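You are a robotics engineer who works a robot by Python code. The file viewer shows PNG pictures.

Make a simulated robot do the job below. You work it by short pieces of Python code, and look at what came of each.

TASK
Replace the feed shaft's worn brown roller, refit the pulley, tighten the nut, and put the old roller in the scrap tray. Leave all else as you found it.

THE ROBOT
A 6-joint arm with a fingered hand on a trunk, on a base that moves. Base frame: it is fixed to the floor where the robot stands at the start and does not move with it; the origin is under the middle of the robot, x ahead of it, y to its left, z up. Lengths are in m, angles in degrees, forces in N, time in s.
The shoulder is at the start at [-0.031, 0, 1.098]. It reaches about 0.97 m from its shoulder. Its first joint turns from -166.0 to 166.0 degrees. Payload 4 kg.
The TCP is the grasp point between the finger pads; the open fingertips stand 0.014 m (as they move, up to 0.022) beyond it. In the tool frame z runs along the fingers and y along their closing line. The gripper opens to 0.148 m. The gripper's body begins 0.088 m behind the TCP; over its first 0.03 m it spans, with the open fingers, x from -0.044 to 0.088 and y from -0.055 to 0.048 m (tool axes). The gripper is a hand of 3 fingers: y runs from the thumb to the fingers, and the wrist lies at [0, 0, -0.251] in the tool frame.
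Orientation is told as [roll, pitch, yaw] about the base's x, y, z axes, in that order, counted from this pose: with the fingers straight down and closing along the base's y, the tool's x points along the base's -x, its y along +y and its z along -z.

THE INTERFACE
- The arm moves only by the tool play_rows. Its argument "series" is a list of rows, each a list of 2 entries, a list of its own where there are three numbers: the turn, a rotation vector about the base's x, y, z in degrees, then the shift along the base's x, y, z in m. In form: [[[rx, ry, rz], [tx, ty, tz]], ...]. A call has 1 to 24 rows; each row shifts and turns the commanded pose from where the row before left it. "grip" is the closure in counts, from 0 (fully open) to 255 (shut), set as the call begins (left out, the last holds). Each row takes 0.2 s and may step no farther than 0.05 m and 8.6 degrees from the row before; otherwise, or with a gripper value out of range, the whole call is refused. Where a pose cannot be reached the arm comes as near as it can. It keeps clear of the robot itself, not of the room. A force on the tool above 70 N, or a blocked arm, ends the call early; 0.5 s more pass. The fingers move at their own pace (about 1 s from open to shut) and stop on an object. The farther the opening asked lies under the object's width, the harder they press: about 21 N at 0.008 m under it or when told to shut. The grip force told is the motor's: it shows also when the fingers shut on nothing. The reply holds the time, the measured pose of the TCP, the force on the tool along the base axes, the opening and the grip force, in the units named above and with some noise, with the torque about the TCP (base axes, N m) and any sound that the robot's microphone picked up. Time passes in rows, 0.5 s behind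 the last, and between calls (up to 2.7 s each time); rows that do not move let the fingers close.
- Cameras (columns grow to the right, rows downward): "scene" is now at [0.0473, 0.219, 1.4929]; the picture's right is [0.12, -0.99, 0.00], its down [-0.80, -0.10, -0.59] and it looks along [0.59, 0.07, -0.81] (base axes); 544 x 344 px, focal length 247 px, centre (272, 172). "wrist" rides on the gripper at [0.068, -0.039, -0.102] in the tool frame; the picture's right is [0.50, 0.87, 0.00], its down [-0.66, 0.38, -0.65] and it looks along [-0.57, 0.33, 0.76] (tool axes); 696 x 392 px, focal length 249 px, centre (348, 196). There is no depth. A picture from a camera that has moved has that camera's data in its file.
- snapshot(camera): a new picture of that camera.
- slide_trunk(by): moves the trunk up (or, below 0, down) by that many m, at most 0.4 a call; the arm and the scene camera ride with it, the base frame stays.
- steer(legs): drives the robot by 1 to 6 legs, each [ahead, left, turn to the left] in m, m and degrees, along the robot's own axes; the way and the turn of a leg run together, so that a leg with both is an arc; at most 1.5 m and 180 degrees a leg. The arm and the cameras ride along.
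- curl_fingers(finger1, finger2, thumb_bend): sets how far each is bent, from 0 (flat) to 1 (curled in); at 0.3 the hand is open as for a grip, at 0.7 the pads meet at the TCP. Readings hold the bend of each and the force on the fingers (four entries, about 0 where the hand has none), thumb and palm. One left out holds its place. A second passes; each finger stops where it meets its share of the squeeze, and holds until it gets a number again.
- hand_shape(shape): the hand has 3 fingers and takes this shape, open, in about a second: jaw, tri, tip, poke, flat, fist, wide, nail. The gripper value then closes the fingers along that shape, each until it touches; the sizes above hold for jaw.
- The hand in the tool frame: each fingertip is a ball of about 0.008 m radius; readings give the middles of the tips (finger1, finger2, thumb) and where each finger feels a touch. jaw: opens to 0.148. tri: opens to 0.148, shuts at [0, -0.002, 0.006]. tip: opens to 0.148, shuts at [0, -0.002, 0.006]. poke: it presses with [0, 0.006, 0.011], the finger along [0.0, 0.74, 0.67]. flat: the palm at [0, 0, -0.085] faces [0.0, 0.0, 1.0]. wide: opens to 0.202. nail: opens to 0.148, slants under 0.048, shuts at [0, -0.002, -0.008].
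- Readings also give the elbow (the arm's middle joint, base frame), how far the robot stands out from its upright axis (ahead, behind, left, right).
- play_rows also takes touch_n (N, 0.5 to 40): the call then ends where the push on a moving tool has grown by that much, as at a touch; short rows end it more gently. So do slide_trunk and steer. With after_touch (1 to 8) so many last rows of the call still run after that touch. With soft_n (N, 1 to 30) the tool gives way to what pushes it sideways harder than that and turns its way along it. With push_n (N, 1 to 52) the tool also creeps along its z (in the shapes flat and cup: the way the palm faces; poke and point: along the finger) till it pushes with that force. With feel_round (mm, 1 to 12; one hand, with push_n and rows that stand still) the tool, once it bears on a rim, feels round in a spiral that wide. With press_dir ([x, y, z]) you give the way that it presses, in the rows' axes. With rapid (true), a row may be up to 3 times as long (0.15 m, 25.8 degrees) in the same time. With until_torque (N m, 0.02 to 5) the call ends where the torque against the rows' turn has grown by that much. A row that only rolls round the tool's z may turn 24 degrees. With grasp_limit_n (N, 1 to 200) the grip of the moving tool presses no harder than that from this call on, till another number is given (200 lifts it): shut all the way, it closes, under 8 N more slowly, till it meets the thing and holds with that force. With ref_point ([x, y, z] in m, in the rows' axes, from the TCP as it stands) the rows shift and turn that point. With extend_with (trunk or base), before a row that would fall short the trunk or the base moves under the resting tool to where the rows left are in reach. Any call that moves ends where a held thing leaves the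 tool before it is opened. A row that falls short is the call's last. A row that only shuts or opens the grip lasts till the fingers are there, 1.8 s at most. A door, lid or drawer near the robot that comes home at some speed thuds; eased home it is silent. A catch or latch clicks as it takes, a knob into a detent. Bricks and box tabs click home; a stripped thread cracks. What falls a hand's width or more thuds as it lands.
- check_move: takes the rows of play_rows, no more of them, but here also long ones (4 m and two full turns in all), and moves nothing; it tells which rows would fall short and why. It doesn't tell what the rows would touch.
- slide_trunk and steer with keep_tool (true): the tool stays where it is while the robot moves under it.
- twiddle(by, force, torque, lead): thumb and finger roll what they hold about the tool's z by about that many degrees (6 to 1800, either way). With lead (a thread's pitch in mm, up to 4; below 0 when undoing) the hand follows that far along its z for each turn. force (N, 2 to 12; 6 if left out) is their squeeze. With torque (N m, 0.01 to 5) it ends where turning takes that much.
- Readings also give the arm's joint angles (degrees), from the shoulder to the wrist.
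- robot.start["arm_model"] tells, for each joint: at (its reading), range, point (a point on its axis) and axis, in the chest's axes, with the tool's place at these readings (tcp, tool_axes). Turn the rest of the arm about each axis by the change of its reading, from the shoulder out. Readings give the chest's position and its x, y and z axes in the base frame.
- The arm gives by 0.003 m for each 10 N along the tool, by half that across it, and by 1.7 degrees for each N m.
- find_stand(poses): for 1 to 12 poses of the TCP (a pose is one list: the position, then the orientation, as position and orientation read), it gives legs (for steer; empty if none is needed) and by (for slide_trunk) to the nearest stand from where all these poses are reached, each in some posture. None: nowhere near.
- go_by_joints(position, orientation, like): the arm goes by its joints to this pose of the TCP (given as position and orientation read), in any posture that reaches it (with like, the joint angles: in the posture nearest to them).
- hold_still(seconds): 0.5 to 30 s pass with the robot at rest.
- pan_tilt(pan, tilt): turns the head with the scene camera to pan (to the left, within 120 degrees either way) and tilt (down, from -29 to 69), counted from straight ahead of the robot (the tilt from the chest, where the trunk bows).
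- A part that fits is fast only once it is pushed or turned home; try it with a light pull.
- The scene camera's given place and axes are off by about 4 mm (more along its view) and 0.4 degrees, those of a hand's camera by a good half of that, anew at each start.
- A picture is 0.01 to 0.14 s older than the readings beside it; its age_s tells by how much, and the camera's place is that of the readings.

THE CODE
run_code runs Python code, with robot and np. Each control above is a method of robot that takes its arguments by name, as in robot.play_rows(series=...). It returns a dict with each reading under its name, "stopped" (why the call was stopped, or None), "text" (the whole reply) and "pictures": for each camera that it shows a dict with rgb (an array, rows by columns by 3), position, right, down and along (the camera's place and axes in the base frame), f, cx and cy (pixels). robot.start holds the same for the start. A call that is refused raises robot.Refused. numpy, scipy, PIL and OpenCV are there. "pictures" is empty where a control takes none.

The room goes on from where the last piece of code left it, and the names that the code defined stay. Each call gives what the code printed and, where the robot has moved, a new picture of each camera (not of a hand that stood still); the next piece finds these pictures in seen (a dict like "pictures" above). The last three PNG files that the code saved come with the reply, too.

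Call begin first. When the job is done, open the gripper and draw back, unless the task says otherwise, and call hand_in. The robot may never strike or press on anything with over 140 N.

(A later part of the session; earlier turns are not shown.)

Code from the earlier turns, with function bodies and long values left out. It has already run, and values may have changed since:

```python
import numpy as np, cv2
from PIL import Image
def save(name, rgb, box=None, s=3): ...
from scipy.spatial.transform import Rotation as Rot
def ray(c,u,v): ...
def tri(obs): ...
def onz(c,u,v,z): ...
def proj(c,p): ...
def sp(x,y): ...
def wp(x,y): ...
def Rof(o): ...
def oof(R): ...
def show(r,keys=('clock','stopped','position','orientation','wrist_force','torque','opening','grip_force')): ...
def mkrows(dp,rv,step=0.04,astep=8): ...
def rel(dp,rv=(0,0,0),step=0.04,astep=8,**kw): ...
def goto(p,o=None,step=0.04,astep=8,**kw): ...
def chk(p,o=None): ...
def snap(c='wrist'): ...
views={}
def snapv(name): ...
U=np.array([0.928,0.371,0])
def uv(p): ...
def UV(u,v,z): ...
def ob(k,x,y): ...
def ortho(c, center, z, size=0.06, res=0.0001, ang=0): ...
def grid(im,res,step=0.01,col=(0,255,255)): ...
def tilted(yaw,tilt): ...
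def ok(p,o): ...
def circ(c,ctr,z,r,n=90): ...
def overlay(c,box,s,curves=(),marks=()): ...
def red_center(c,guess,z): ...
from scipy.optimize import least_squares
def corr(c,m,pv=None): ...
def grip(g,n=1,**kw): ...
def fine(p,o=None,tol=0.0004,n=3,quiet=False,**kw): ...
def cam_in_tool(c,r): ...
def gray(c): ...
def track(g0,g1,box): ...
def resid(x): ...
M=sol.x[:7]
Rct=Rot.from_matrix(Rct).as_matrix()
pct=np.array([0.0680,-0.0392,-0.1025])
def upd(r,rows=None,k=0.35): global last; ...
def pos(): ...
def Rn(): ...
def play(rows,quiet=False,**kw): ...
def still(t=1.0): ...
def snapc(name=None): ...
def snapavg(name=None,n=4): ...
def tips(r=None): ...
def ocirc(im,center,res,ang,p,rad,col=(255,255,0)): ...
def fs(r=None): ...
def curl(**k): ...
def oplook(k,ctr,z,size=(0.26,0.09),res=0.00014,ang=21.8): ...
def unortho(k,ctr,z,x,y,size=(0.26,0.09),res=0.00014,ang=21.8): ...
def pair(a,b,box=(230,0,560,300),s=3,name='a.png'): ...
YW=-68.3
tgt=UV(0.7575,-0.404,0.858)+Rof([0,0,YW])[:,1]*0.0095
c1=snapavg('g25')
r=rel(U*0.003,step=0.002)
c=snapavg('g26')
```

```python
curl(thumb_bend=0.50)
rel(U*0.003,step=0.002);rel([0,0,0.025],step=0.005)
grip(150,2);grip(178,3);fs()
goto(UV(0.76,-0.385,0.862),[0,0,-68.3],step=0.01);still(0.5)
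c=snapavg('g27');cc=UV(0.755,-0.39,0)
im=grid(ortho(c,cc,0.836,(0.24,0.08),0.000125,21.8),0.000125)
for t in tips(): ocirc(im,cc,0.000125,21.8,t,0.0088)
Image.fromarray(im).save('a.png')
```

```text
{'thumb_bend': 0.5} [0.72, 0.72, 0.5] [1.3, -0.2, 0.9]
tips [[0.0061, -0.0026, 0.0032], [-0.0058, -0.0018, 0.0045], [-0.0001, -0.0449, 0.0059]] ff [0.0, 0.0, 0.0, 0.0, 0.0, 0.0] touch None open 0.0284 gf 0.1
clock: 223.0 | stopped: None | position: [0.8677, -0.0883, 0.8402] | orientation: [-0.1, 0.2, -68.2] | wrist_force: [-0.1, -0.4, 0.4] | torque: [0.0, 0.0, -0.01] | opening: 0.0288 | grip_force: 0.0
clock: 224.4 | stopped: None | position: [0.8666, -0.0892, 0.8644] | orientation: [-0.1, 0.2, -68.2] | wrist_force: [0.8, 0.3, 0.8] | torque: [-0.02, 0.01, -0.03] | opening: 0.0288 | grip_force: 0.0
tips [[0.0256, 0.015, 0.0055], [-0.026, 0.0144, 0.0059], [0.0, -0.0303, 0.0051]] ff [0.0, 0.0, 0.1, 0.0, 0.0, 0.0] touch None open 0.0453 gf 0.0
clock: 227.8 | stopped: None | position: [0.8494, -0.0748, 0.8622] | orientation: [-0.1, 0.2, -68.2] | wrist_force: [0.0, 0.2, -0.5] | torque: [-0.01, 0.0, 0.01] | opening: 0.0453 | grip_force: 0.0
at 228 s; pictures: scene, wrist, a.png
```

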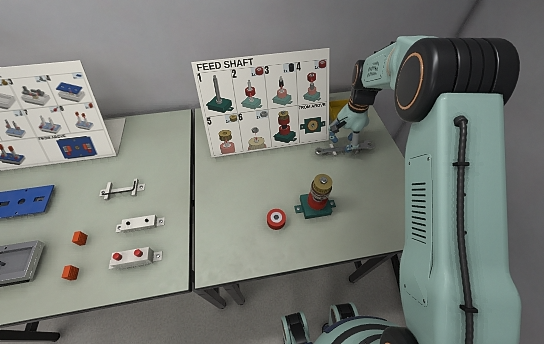

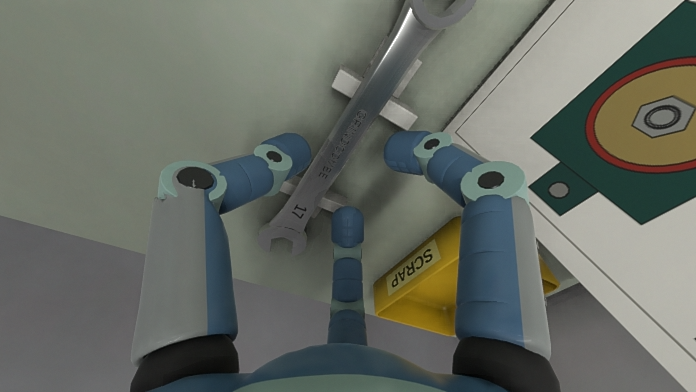

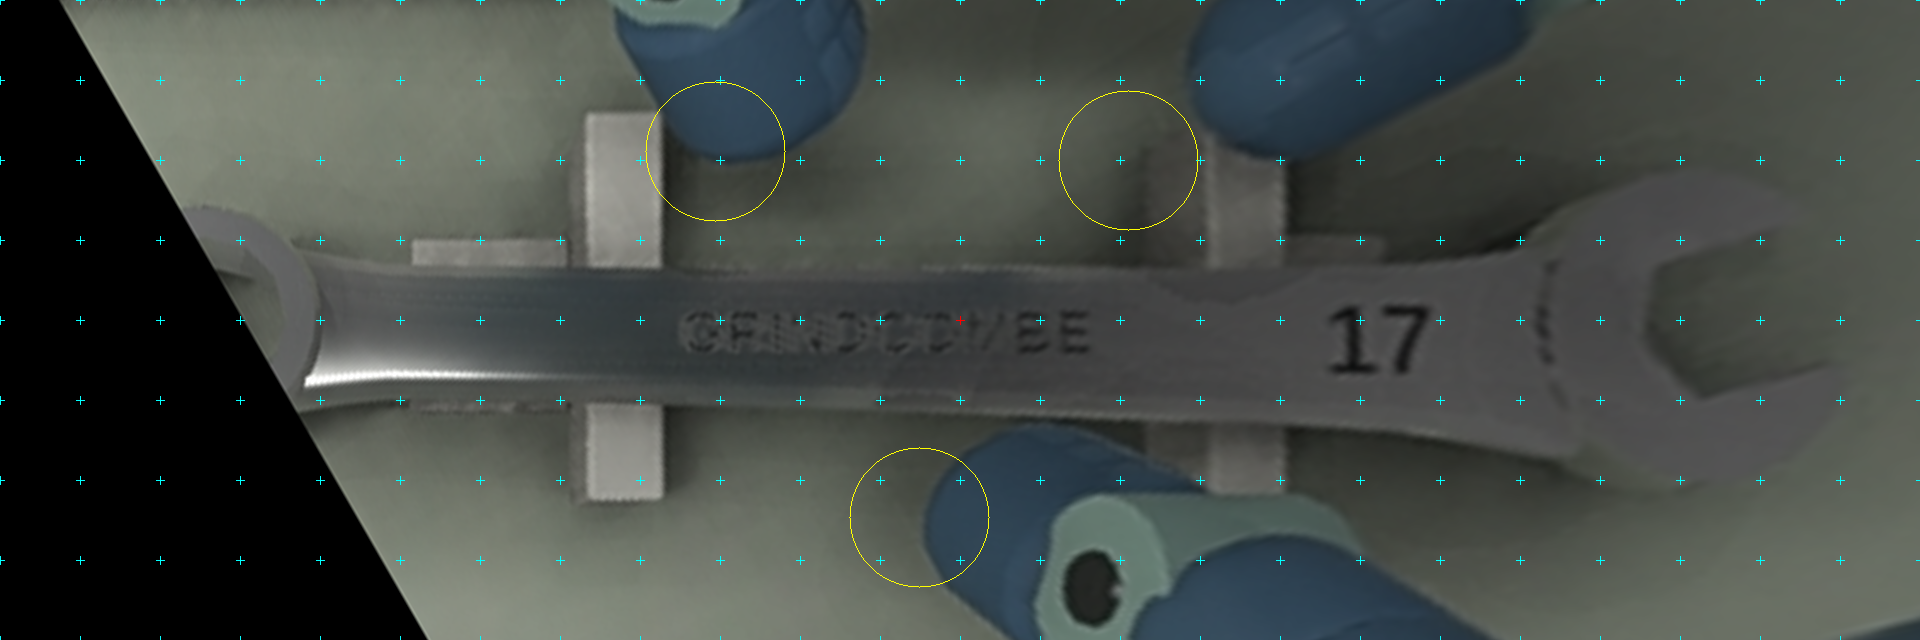

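```python
YW=-68.6
G3=UV(0.7630,-0.3880,0.8400)
goto(G3+[0,0,0.016],[0,0,YW],step=0.005)
r=goto(G3,[0,0,YW],step=0.002,touch_n=3);fs()
c1=snapavg('g30')
r=grip(255,8,grasp_limit_n=7);fs()
r=grip(255,5,grasp_limit_n=13);fs()
G3a=(pos(),Rn())
c=snapavg('g31');pair(c1,c)
```

```text
clock: 229.0 | stopped: None | position: [0.8522, -0.0766, 0.8576] | orientation: [-0.1, 0.2, -68.2] | wrist_force: [0.2, 0.6, 0.3] | torque: [0.0, 0.01, 0.03] | opening: 0.0453 | grip_force: 0.0
clock: 231.2 | stopped: None | position: [0.8518, -0.0778, 0.8409] | orientation: [-0.1, 0.2, -68.8] | wrist_force: [0.6, -0.7, 0.5] | torque: [-0.01, 0.01, -0.05] | opening: 0.0452 | grip_force: 0.1
tips [[0.0256, 0.0155, 0.0061], [-0.026, 0.0144, 0.0059], [0.0, -0.0303, 0.0051]] ff [0.6, 0.0, 0.1, 0.1, 0.0, 0.0] touch [[0.0333, 0.0165, 0.008], None, None] open 0.0452 gf 0.1
tips [[0.006, 0.0045, 0.0059], [-0.0062, 0.0046, 0.0054], [0.0004, -0.0256, 0.0063]] ff [0.1, 0.0, 0.0, 0.0, 6.5, 0.0] touch [None, None, [0.0002, -0.0202, 0.0051]] open 0.0191 gf 7.1
tips [[0.0048, 0.0035, 0.0048], [-0.0062, 0.0046, 0.0054], [-0.0009, -0.0248, 0.0057]] ff [0.0, 0.1, 0.0, 0.0, 11.6, 0.0] touch [None, None, [0.0001, -0.0201, 0.0048]] open 0.019 gf 12.7
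at 236 s; pictures: scene, wrist, a.png
```

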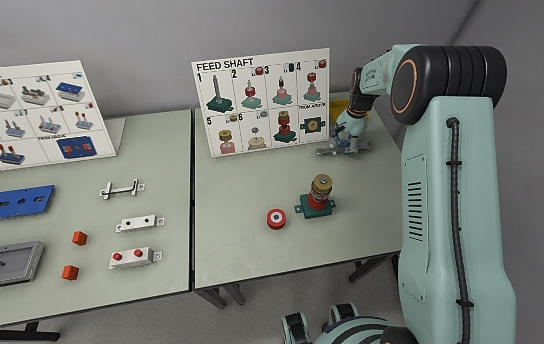

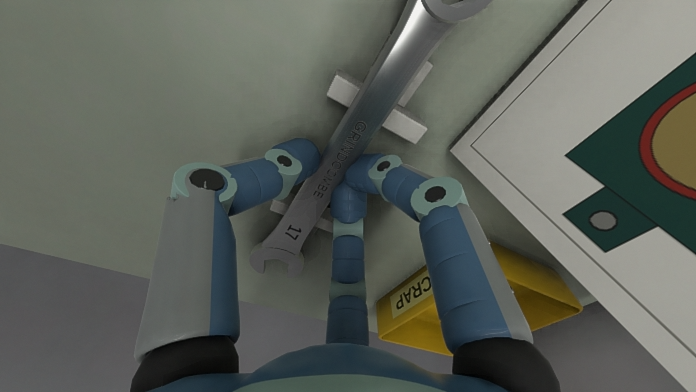

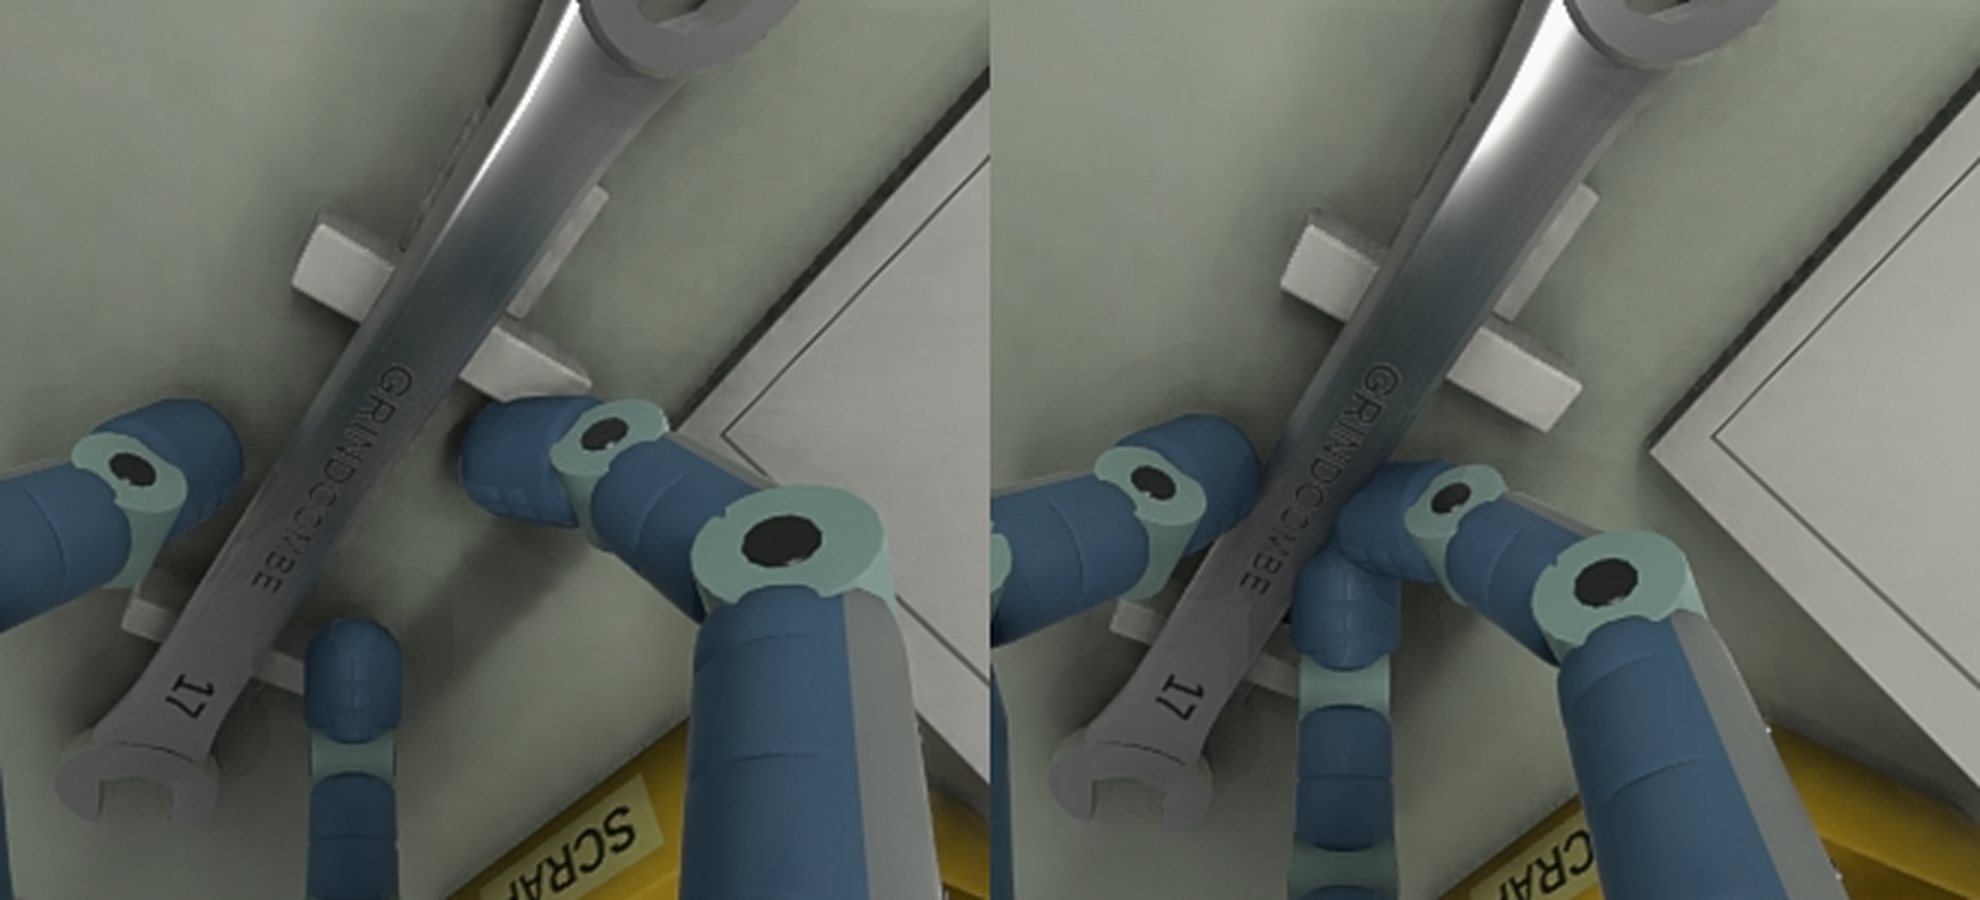

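```python
r=rel([0,0,0.012],step=0.002);fs()
r=still(1.0);print(r.get('mean force'));fs()
r=rel([0,0,0.03],step=0.005);
r=still(1.0);fs()
c1=views['g31'];c=snapavg('g32');pair(c1,c)
```

```text
clock: 237.0 | stopped: None | position: [0.8516, -0.0767, 0.8516] | orientation: [-0.1, 0.2, -68.8] | wrist_force: [0.0, -0.2, -2.4] | torque: [-0.01, -0.04, 0.02] | opening: 0.019 | grip_force: 13.2
tips [[0.0048, 0.0035, 0.0048], [-0.0062, 0.0046, 0.0054], [-0.0009, -0.0248, 0.0057]] ff [0.0, 0.0, 0.0, 0.0, 11.3, 0.0] touch [None, None, [-0.0006, -0.0192, 0.0057]] open 0.019 gf 13.2
[0.06, 0.23, -1.38]
tips [[0.0048, 0.0035, 0.0048], [-0.0062, 0.0046, 0.0054], [-0.0009, -0.0248, 0.0057]] ff [0.1, 0.0, 0.0, 0.0, 11.3, 0.0] touch [None, None, [0.0004, -0.0201, 0.0053]] open 0.019 gf 12.5
clock: 239.5 | stopped: None | position: [0.8512, -0.0771, 0.8815] | orientation: [0.0, 0.2, -68.8] | wrist_force: [0.1, 0.4, -1.5] | torque: [0.01, -0.02, 0.05] | opening: 0.019 | grip_force: 12.5
tips [[0.0048, 0.0035, 0.0048], [-0.0062, 0.0046, 0.0054], [-0.0009, -0.0248, 0.0057]] ff [0.0, 0.0, 0.0, 0.0, 11.4, 0.0] touch [None, None, [-0.0004, -0.0202, 0.0055]] open 0.019 gf 13.5
at 241 s; pictures: scene, wrist, a.png
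```

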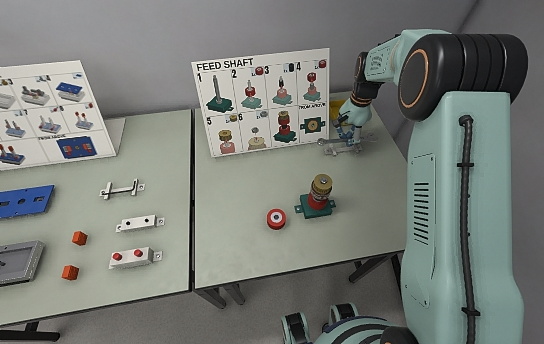

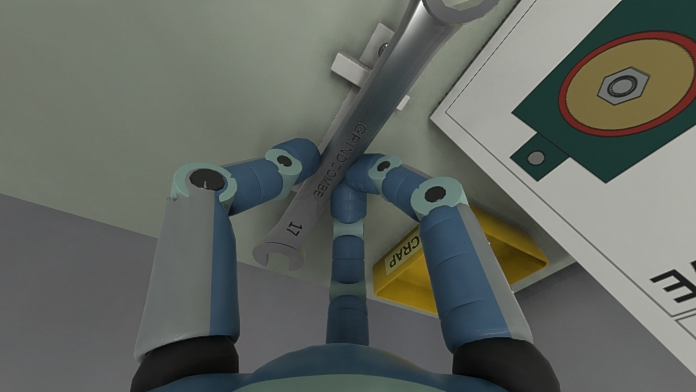

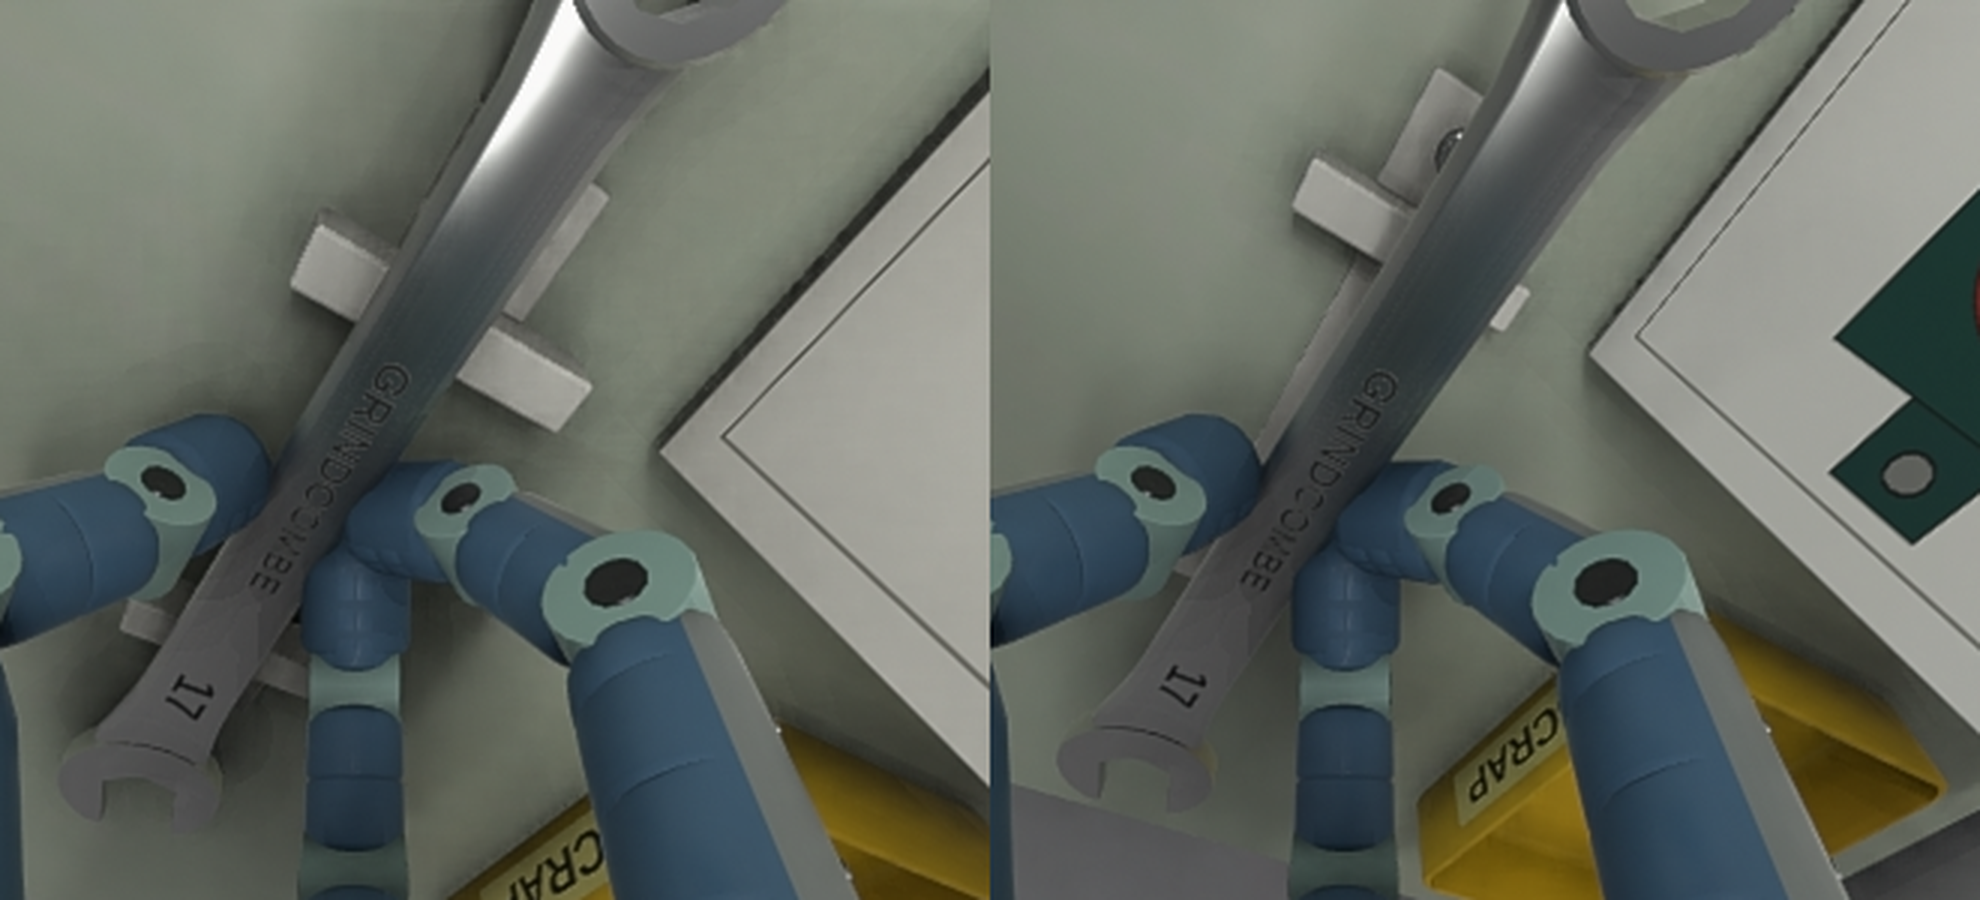

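```python
def jp(x,y): return [(497-x)*5e-5,(458.5-y)*5e-5,0.0037]
JO=np.array([jp(*q) for q in [(358,313),(715,222),(680,150),(590,95),(420,80),(300,110),(190,180),(115,270),(70,490),(100,630),(180,750),(290,825),(400,858),(480,865),(640,825),(750,735),(810,620),(810,560),(442,654),(335,540),(322,470),(358,313)]])
def dens(Pl,step=0.0012):
    out=[]
    for a,b in zip(Pl[:-1],Pl[1:]):
        n=max(1,int(np.linalg.norm(b-a)/step));out+=[a+(b-a)*i/n for i in range(n)]
    return np.array(out)
t=np.linspace(0,2*np.pi,13);RI=np.c_[0.187+0.0098*np.cos(t),0.0098*np.sin(t),0*t+0.006]
t=np.linspace(0,2*np.pi,40);ROu=np.c_[0.187+0.0135*np.cos(t),0.0135*np.sin(t),0*t+0.006]
# wrist camera in the tool frame (corrected)
CT=corr(dict(position=pct,right=Rct[:,0],down=Rct[:,1],along=Rct[:,2],f=249.1,cx=348.,cy=196.),M)
def projN(c,Pn):
    q=np.atleast_2d(Pn)-c['position'];z=q@c['along'];return np.c_[c['cx']+c['f']*(q@c['right'])/z,c['cy']+c['f']*(q@c['down'])/z]
Rs0=np.diag([1.,1,-1])   # spanner (x to ring, y, z up) -> tool; handled as coordinates, z flipped
GP=np.array([0.099,0,0])
def sp2tool(Pn,x):
    R=Rot.from_rotvec(np.radians(x[3:6])).as_matrix()
    return ((np.atleast_2d(Pn)-GP)@Rs0)@R.T+np.array(x[:3])
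def sp_over(c,x,name='a.png'):
    cur=[projN(CT,sp2tool(dens(p),x)) for p in (JO,RI,ROu)]
    a=overlay(c,(235,205,335,290),10,cur);b=overlay(c,(405,0,505,85),10,cur)
    Image.fromarray(np.hstack([a,b])).save(name)
sp_over(views['g30'],[0,-0.0095,0.006,0,0,0],'a.png')
goto([0.80,-0.09,1.02],step=0.015)
goto(UV(0.60,-0.17,1.02),[0,0,-60],step=0.015,astep=2);still(0.6);fs()
c=snapavg('g33',6)
sp_over(c,[0,-0.0095,0.006,0,3.5,0],'b.png')
```

```text
clock: 242.9 | stopped: None | position: [0.8, -0.0886, 1.0213] | orientation: [0.0, 0.2, -68.8] | wrist_force: [0.0, 0.1, -1.5] | torque: [0.0, -0.01, 0.02] | opening: 0.019 | grip_force: 12.8
clock: 246.6 | stopped: None | position: [0.6203, 0.0659, 1.0187] | orientation: [0.5, 0.0, -59.7] | wrist_force: [0.8, 0.3, -0.5] | torque: [-0.01, 0.0, 0.0] | opening: 0.019 | grip_force: 12.9
tips [[0.0048, 0.0035, 0.0048], [-0.0062, 0.0046, 0.0054], [-0.0009, -0.0248, 0.0057]] ff [0.0, 0.0, 0.0, 0.1, 11.4, 0.1] touch [None, None, [-0.0002, -0.0189, 0.0055]] open 0.019 gf 13.4
at 247 s; pictures: scene, wrist, a.png, b.png
```

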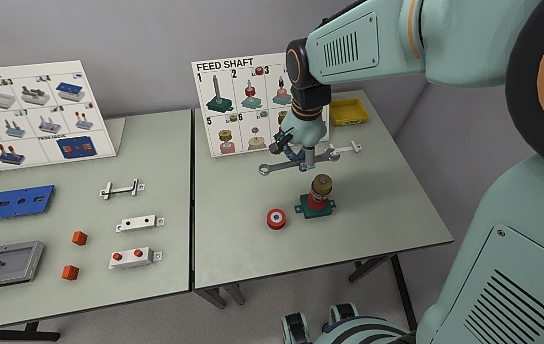

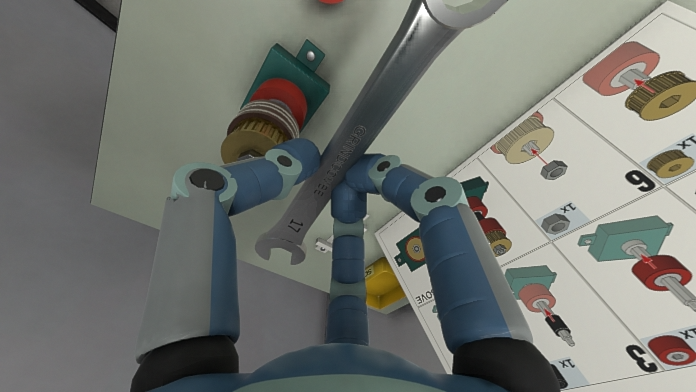

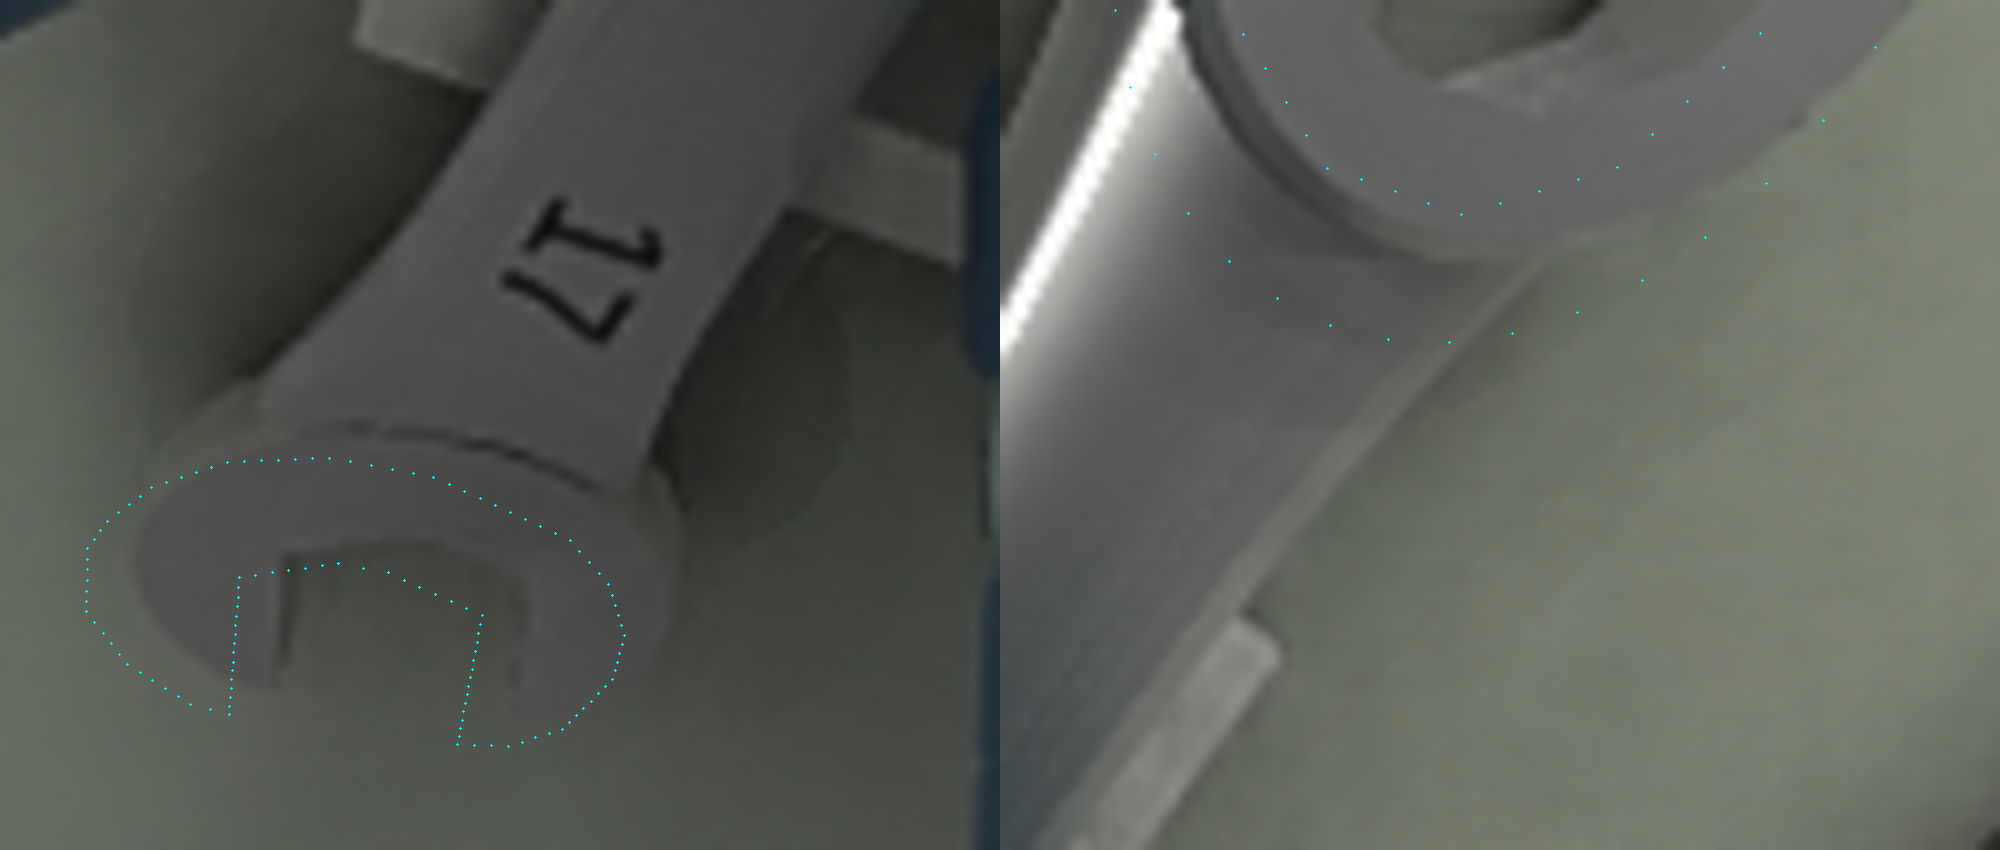

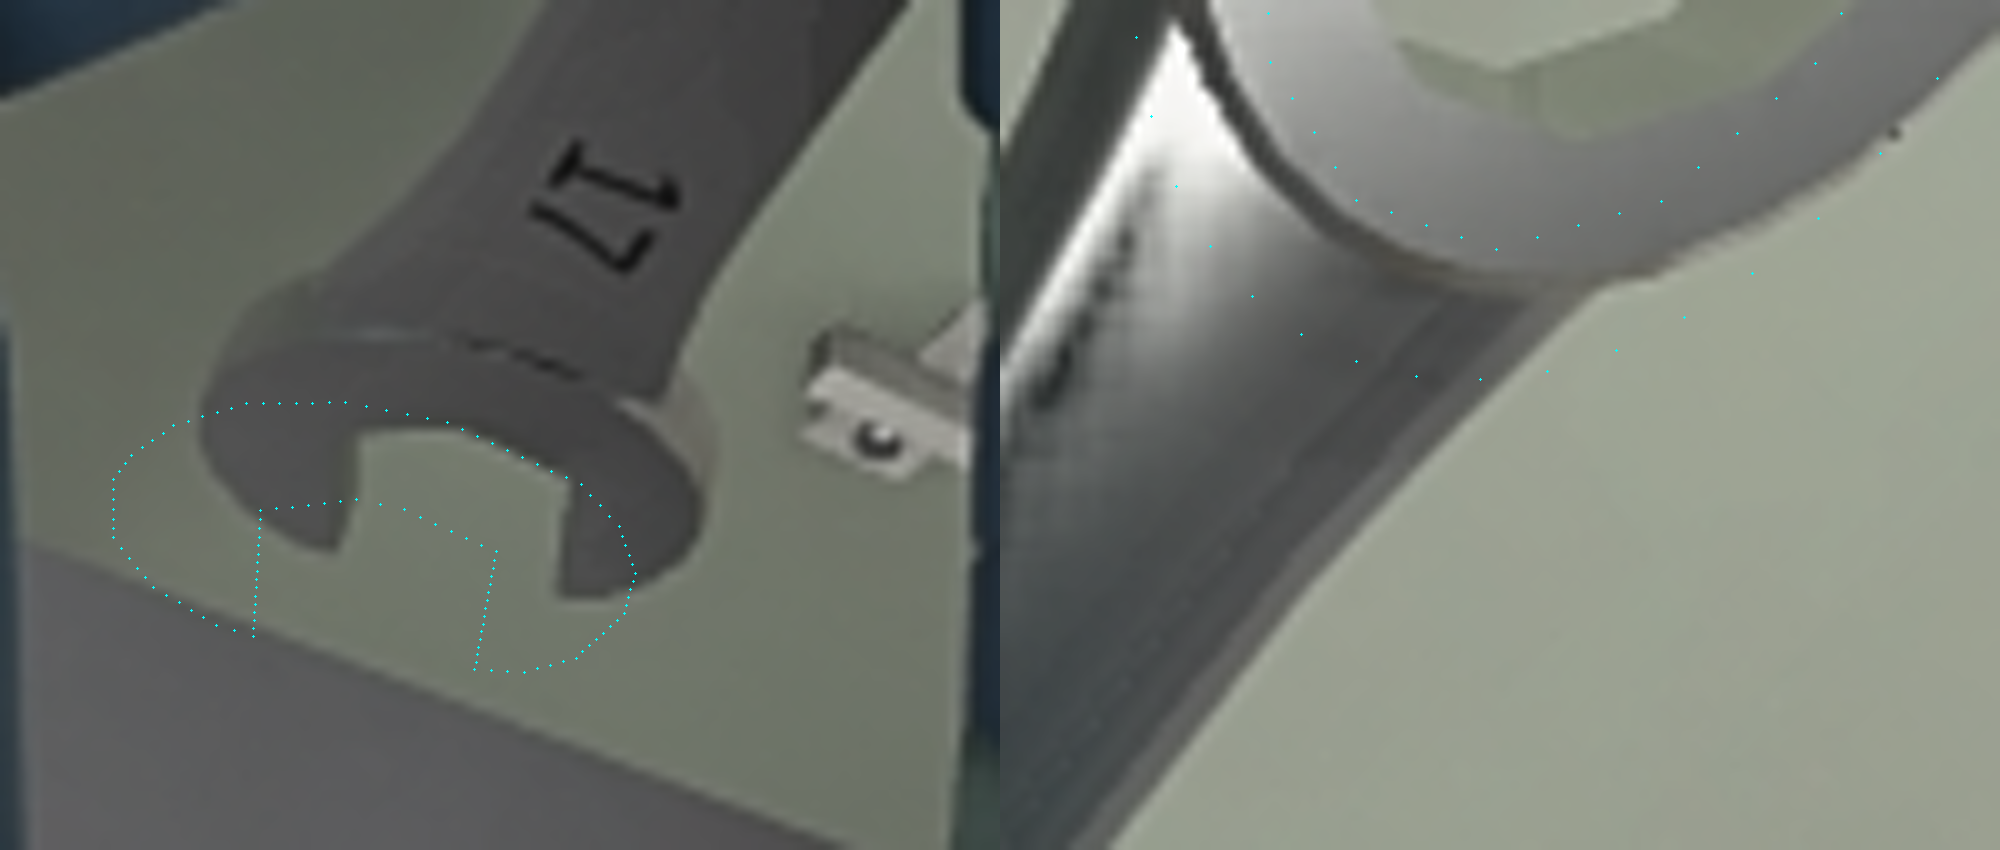

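```python
KP=np.array([jp(442,654),jp(358,313),jp(810,560),jp(715,222),RI[6],RI[5],RI[4]])
print(projN(CT,sp2tool(KP,[0,-0.0095,0.006,0,0,0])).round(1))
def fitsp(jpts,rpts,x0=(0.002,-0.010,0.006,0,0,0),sig=(0.003,0.002,0.001,15,15,15)):
    obs=np.array([[235+x/10,205+y/10] for x,y in jpts]+[[405+x/10,y/10] for x,y in rpts])
    w=np.array([1,1,.6,.6,.7,.7,.7])[:len(obs),None]/0.35
    f=lambda x:np.r_[((projN(CT,sp2tool(KP[:len(obs)],x))-obs)*w).ravel(),(x-np.array(x0))/np.array(sig)]
    s=least_squares(f,np.array(x0,float),x_scale=[.001]*3+[1]*3);print('fit',s.x.round(4),'rms',np.sqrt(np.mean(s.fun**2)).round(2),'jaw in tool',sp2tool([0,0,0],s.x).round(4));return s.x
xa=fitsp([(283,555),(528,590),(272,688),(512,718)],[(410,62),(540,115),(690,70)])
xb=fitsp([(358,436),(570,482),(338,551),(560,598)],[(428,82),(585,138),(755,92)])
sp_over(views['g30'],xa,'a.png');sp_over(views['g33'],xb,'b.png')
```

```text
[[259.  262.8]
 [283.2 266.6]
 [257.9 276.5]
 [280.8 279.5]
 [437.7  16.8]
 [451.2  21.5]
 [466.7  16.7]]
fit [ 0.0034 -0.0083  0.007   1.4268 -0.0791 -0.4941] rms 0.75 jaw in tool [[-0.0956 -0.0074  0.0069]]
fit [ 3.7000e-03 -7.9000e-03  7.0000e-03 -3.2852e+00  6.3677e+00 -1.4239e+00] rms 1.06 jaw in tool [[-0.0947 -0.0052  0.0179]]
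at 247 s; pictures: a.png, b.png
```

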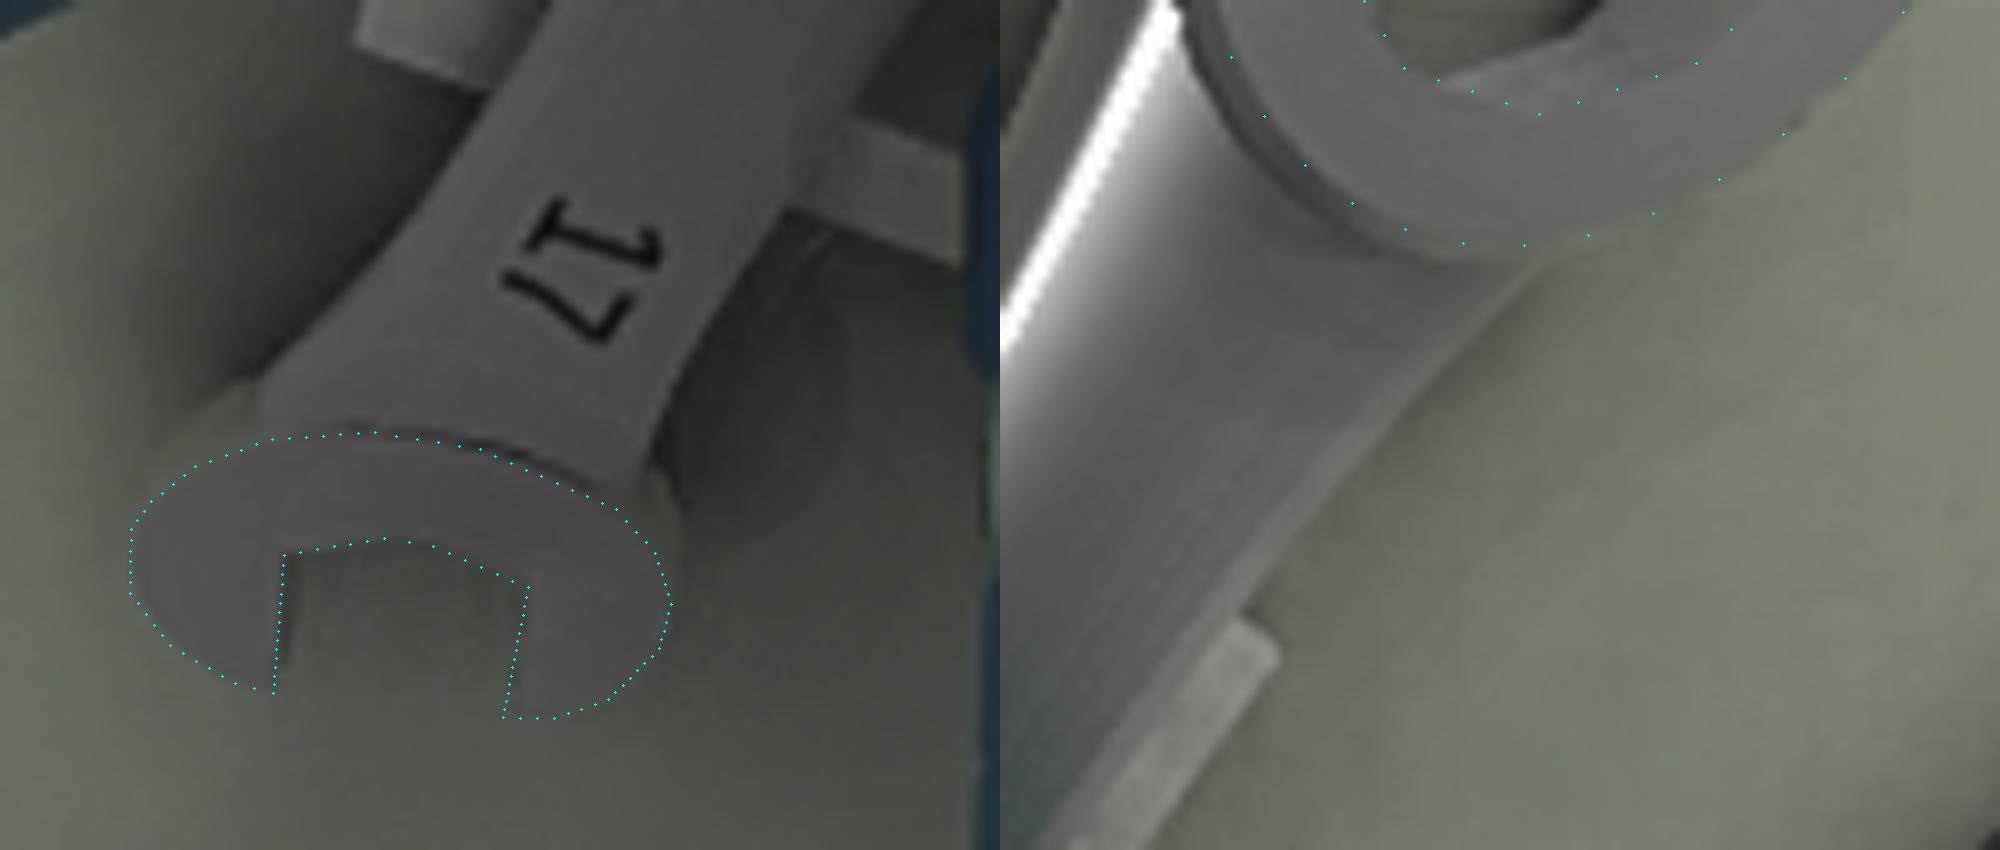

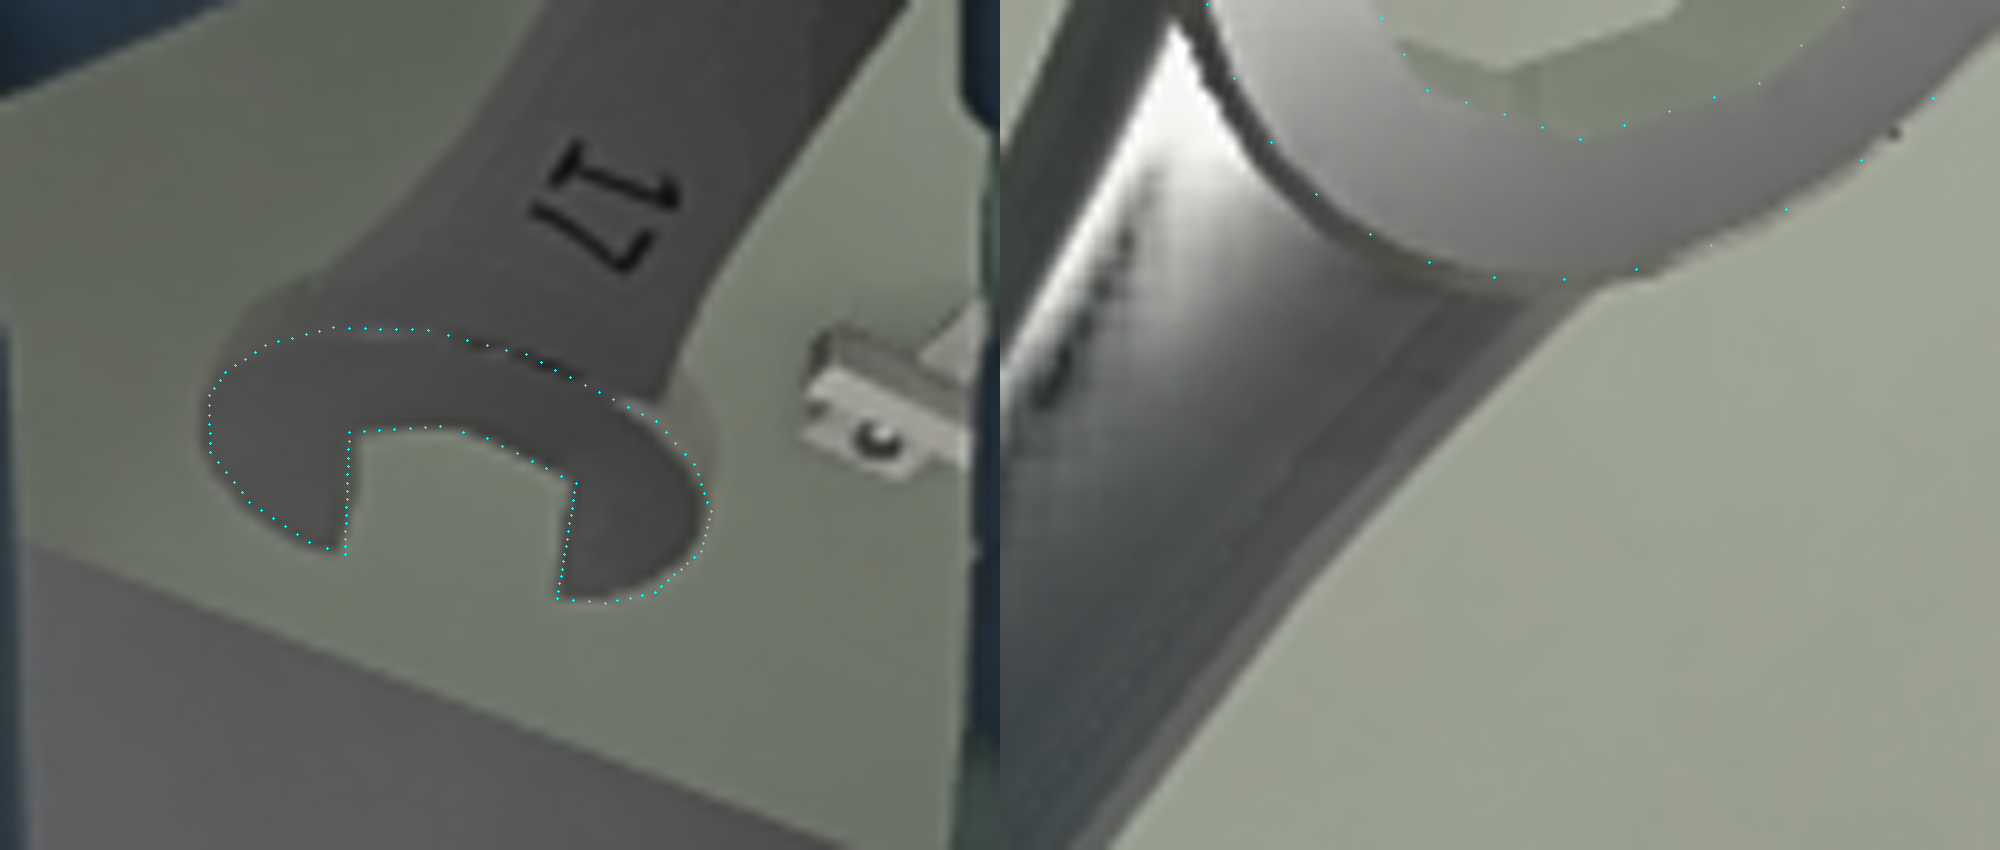

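```python
PSI=-38.2;YW=-54.1
dpsi=np.array([np.cos(np.radians(PSI)),np.sin(np.radians(PSI)),0])
NUT=np.array([0.6014,-0.0055,0.9715])
def tcp_for(jaw_xy,yaw,jt,z):
    p=np.array([jaw_xy[0],jaw_xy[1],0])-Rof([0,0,yaw])@np.array(jt);p[2]=z;return p
JT=[-0.0950,-0.0055,0.007]
p=tcp_for(NUT-dpsi*0.022,YW,JT,1.02)
goto(p,[0,0,YW],step=0.012,astep=2)
p[2]=0.995;goto(p,[0,0,YW],step=0.008);still(0.5)
c=snapavg('j0');
save('a.png',c['rgb'],(235,190,335,290),10)
```

```text
clock: 249.3 | stopped: None | position: [0.5333, 0.0863, 1.0207] | orientation: [-0.1, 0.1, -54.1] | wrist_force: [0.6, 0.1, -0.6] | torque: [0.03, -0.02, -0.01] | opening: 0.019 | grip_force: 13.1
clock: 250.4 | stopped: None | position: [0.5314, 0.0878, 0.9957] | orientation: [-0.1, -0.3, -54.2] | wrist_force: [-0.2, 0.0, -1.3] | torque: [0.01, -0.03, 0.01] | opening: 0.019 | grip_force: 12.9
at 251 s; pictures: scene, wrist, a.png
```

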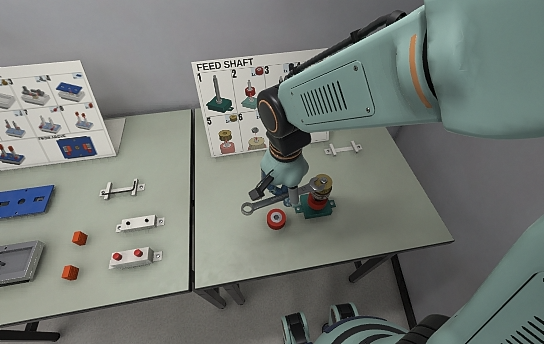

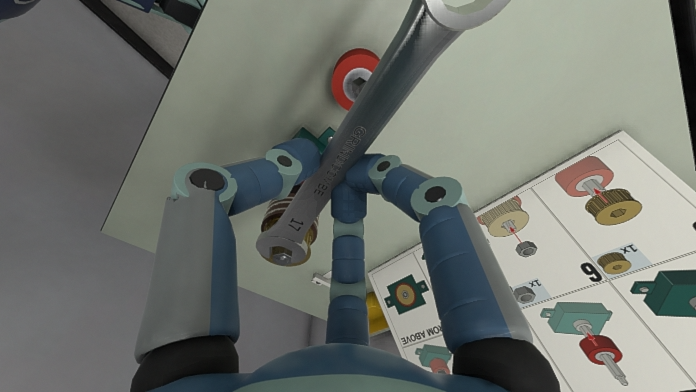

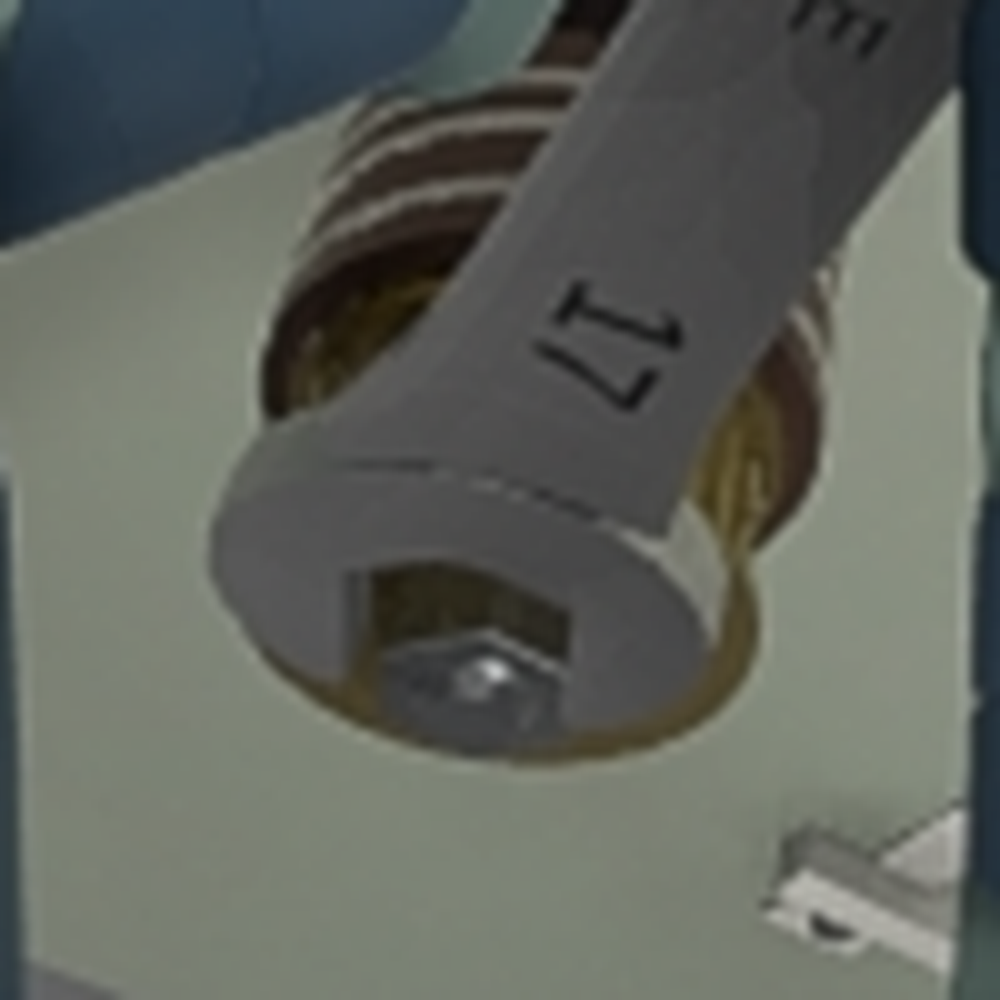

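```python
p[2]=0.9742
r=goto(p,[0,0,YW],step=0.002,touch_n=4);r=still(0.8);print(r.get('mean force'));fs()
c=snapavg('j1')
def hexpts(ctr,z,ang,r=0.0098): 
    t=np.radians(ang+60*np.arange(7));return np.c_[ctr[0]+r*np.cos(t),ctr[1]+r*np.sin(t),0*t+z]
def jview(c,x=None,ang=21.8,name='a.png',box=(235,225,335,310)):
    cur=[projN(c,dens(hexpts(NUT,0.9715,ang))),circ(c,NUT,0.9635,0.0222)]
    if x is not None: cur.append(projN(CT,sp2tool(dens(JO),x)))
    Image.fromarray(np.hstack([overlay(c,box,10,[]),overlay(c,box,10,cur)])).save(name)
jview(c,[0.0037,-0.008,0.007,-2,0,-1.4])
```

```text
clock: 253.5 | stopped: None | position: [0.5338, 0.0891, 0.975] | orientation: [0.0, -0.3, -54.2] | wrist_force: [-0.2, 0.1, -1.7] | torque: [0.0, -0.03, -0.01] | opening: 0.0192 | grip_force: 13.2
[-0.07, 0.11, -1.34]
tips [[0.0048, 0.0035, 0.0048], [-0.0054, 0.0044, 0.0041], [-0.0009, -0.0248, 0.0057]] ff [0.1, 0.0, 0.0, 0.1, 11.4, 0.0] touch [None, None, [-0.0005, -0.0191, 0.0052]] open 0.0192 gf 12.9
at 254 s; pictures: scene, wrist, a.png
```

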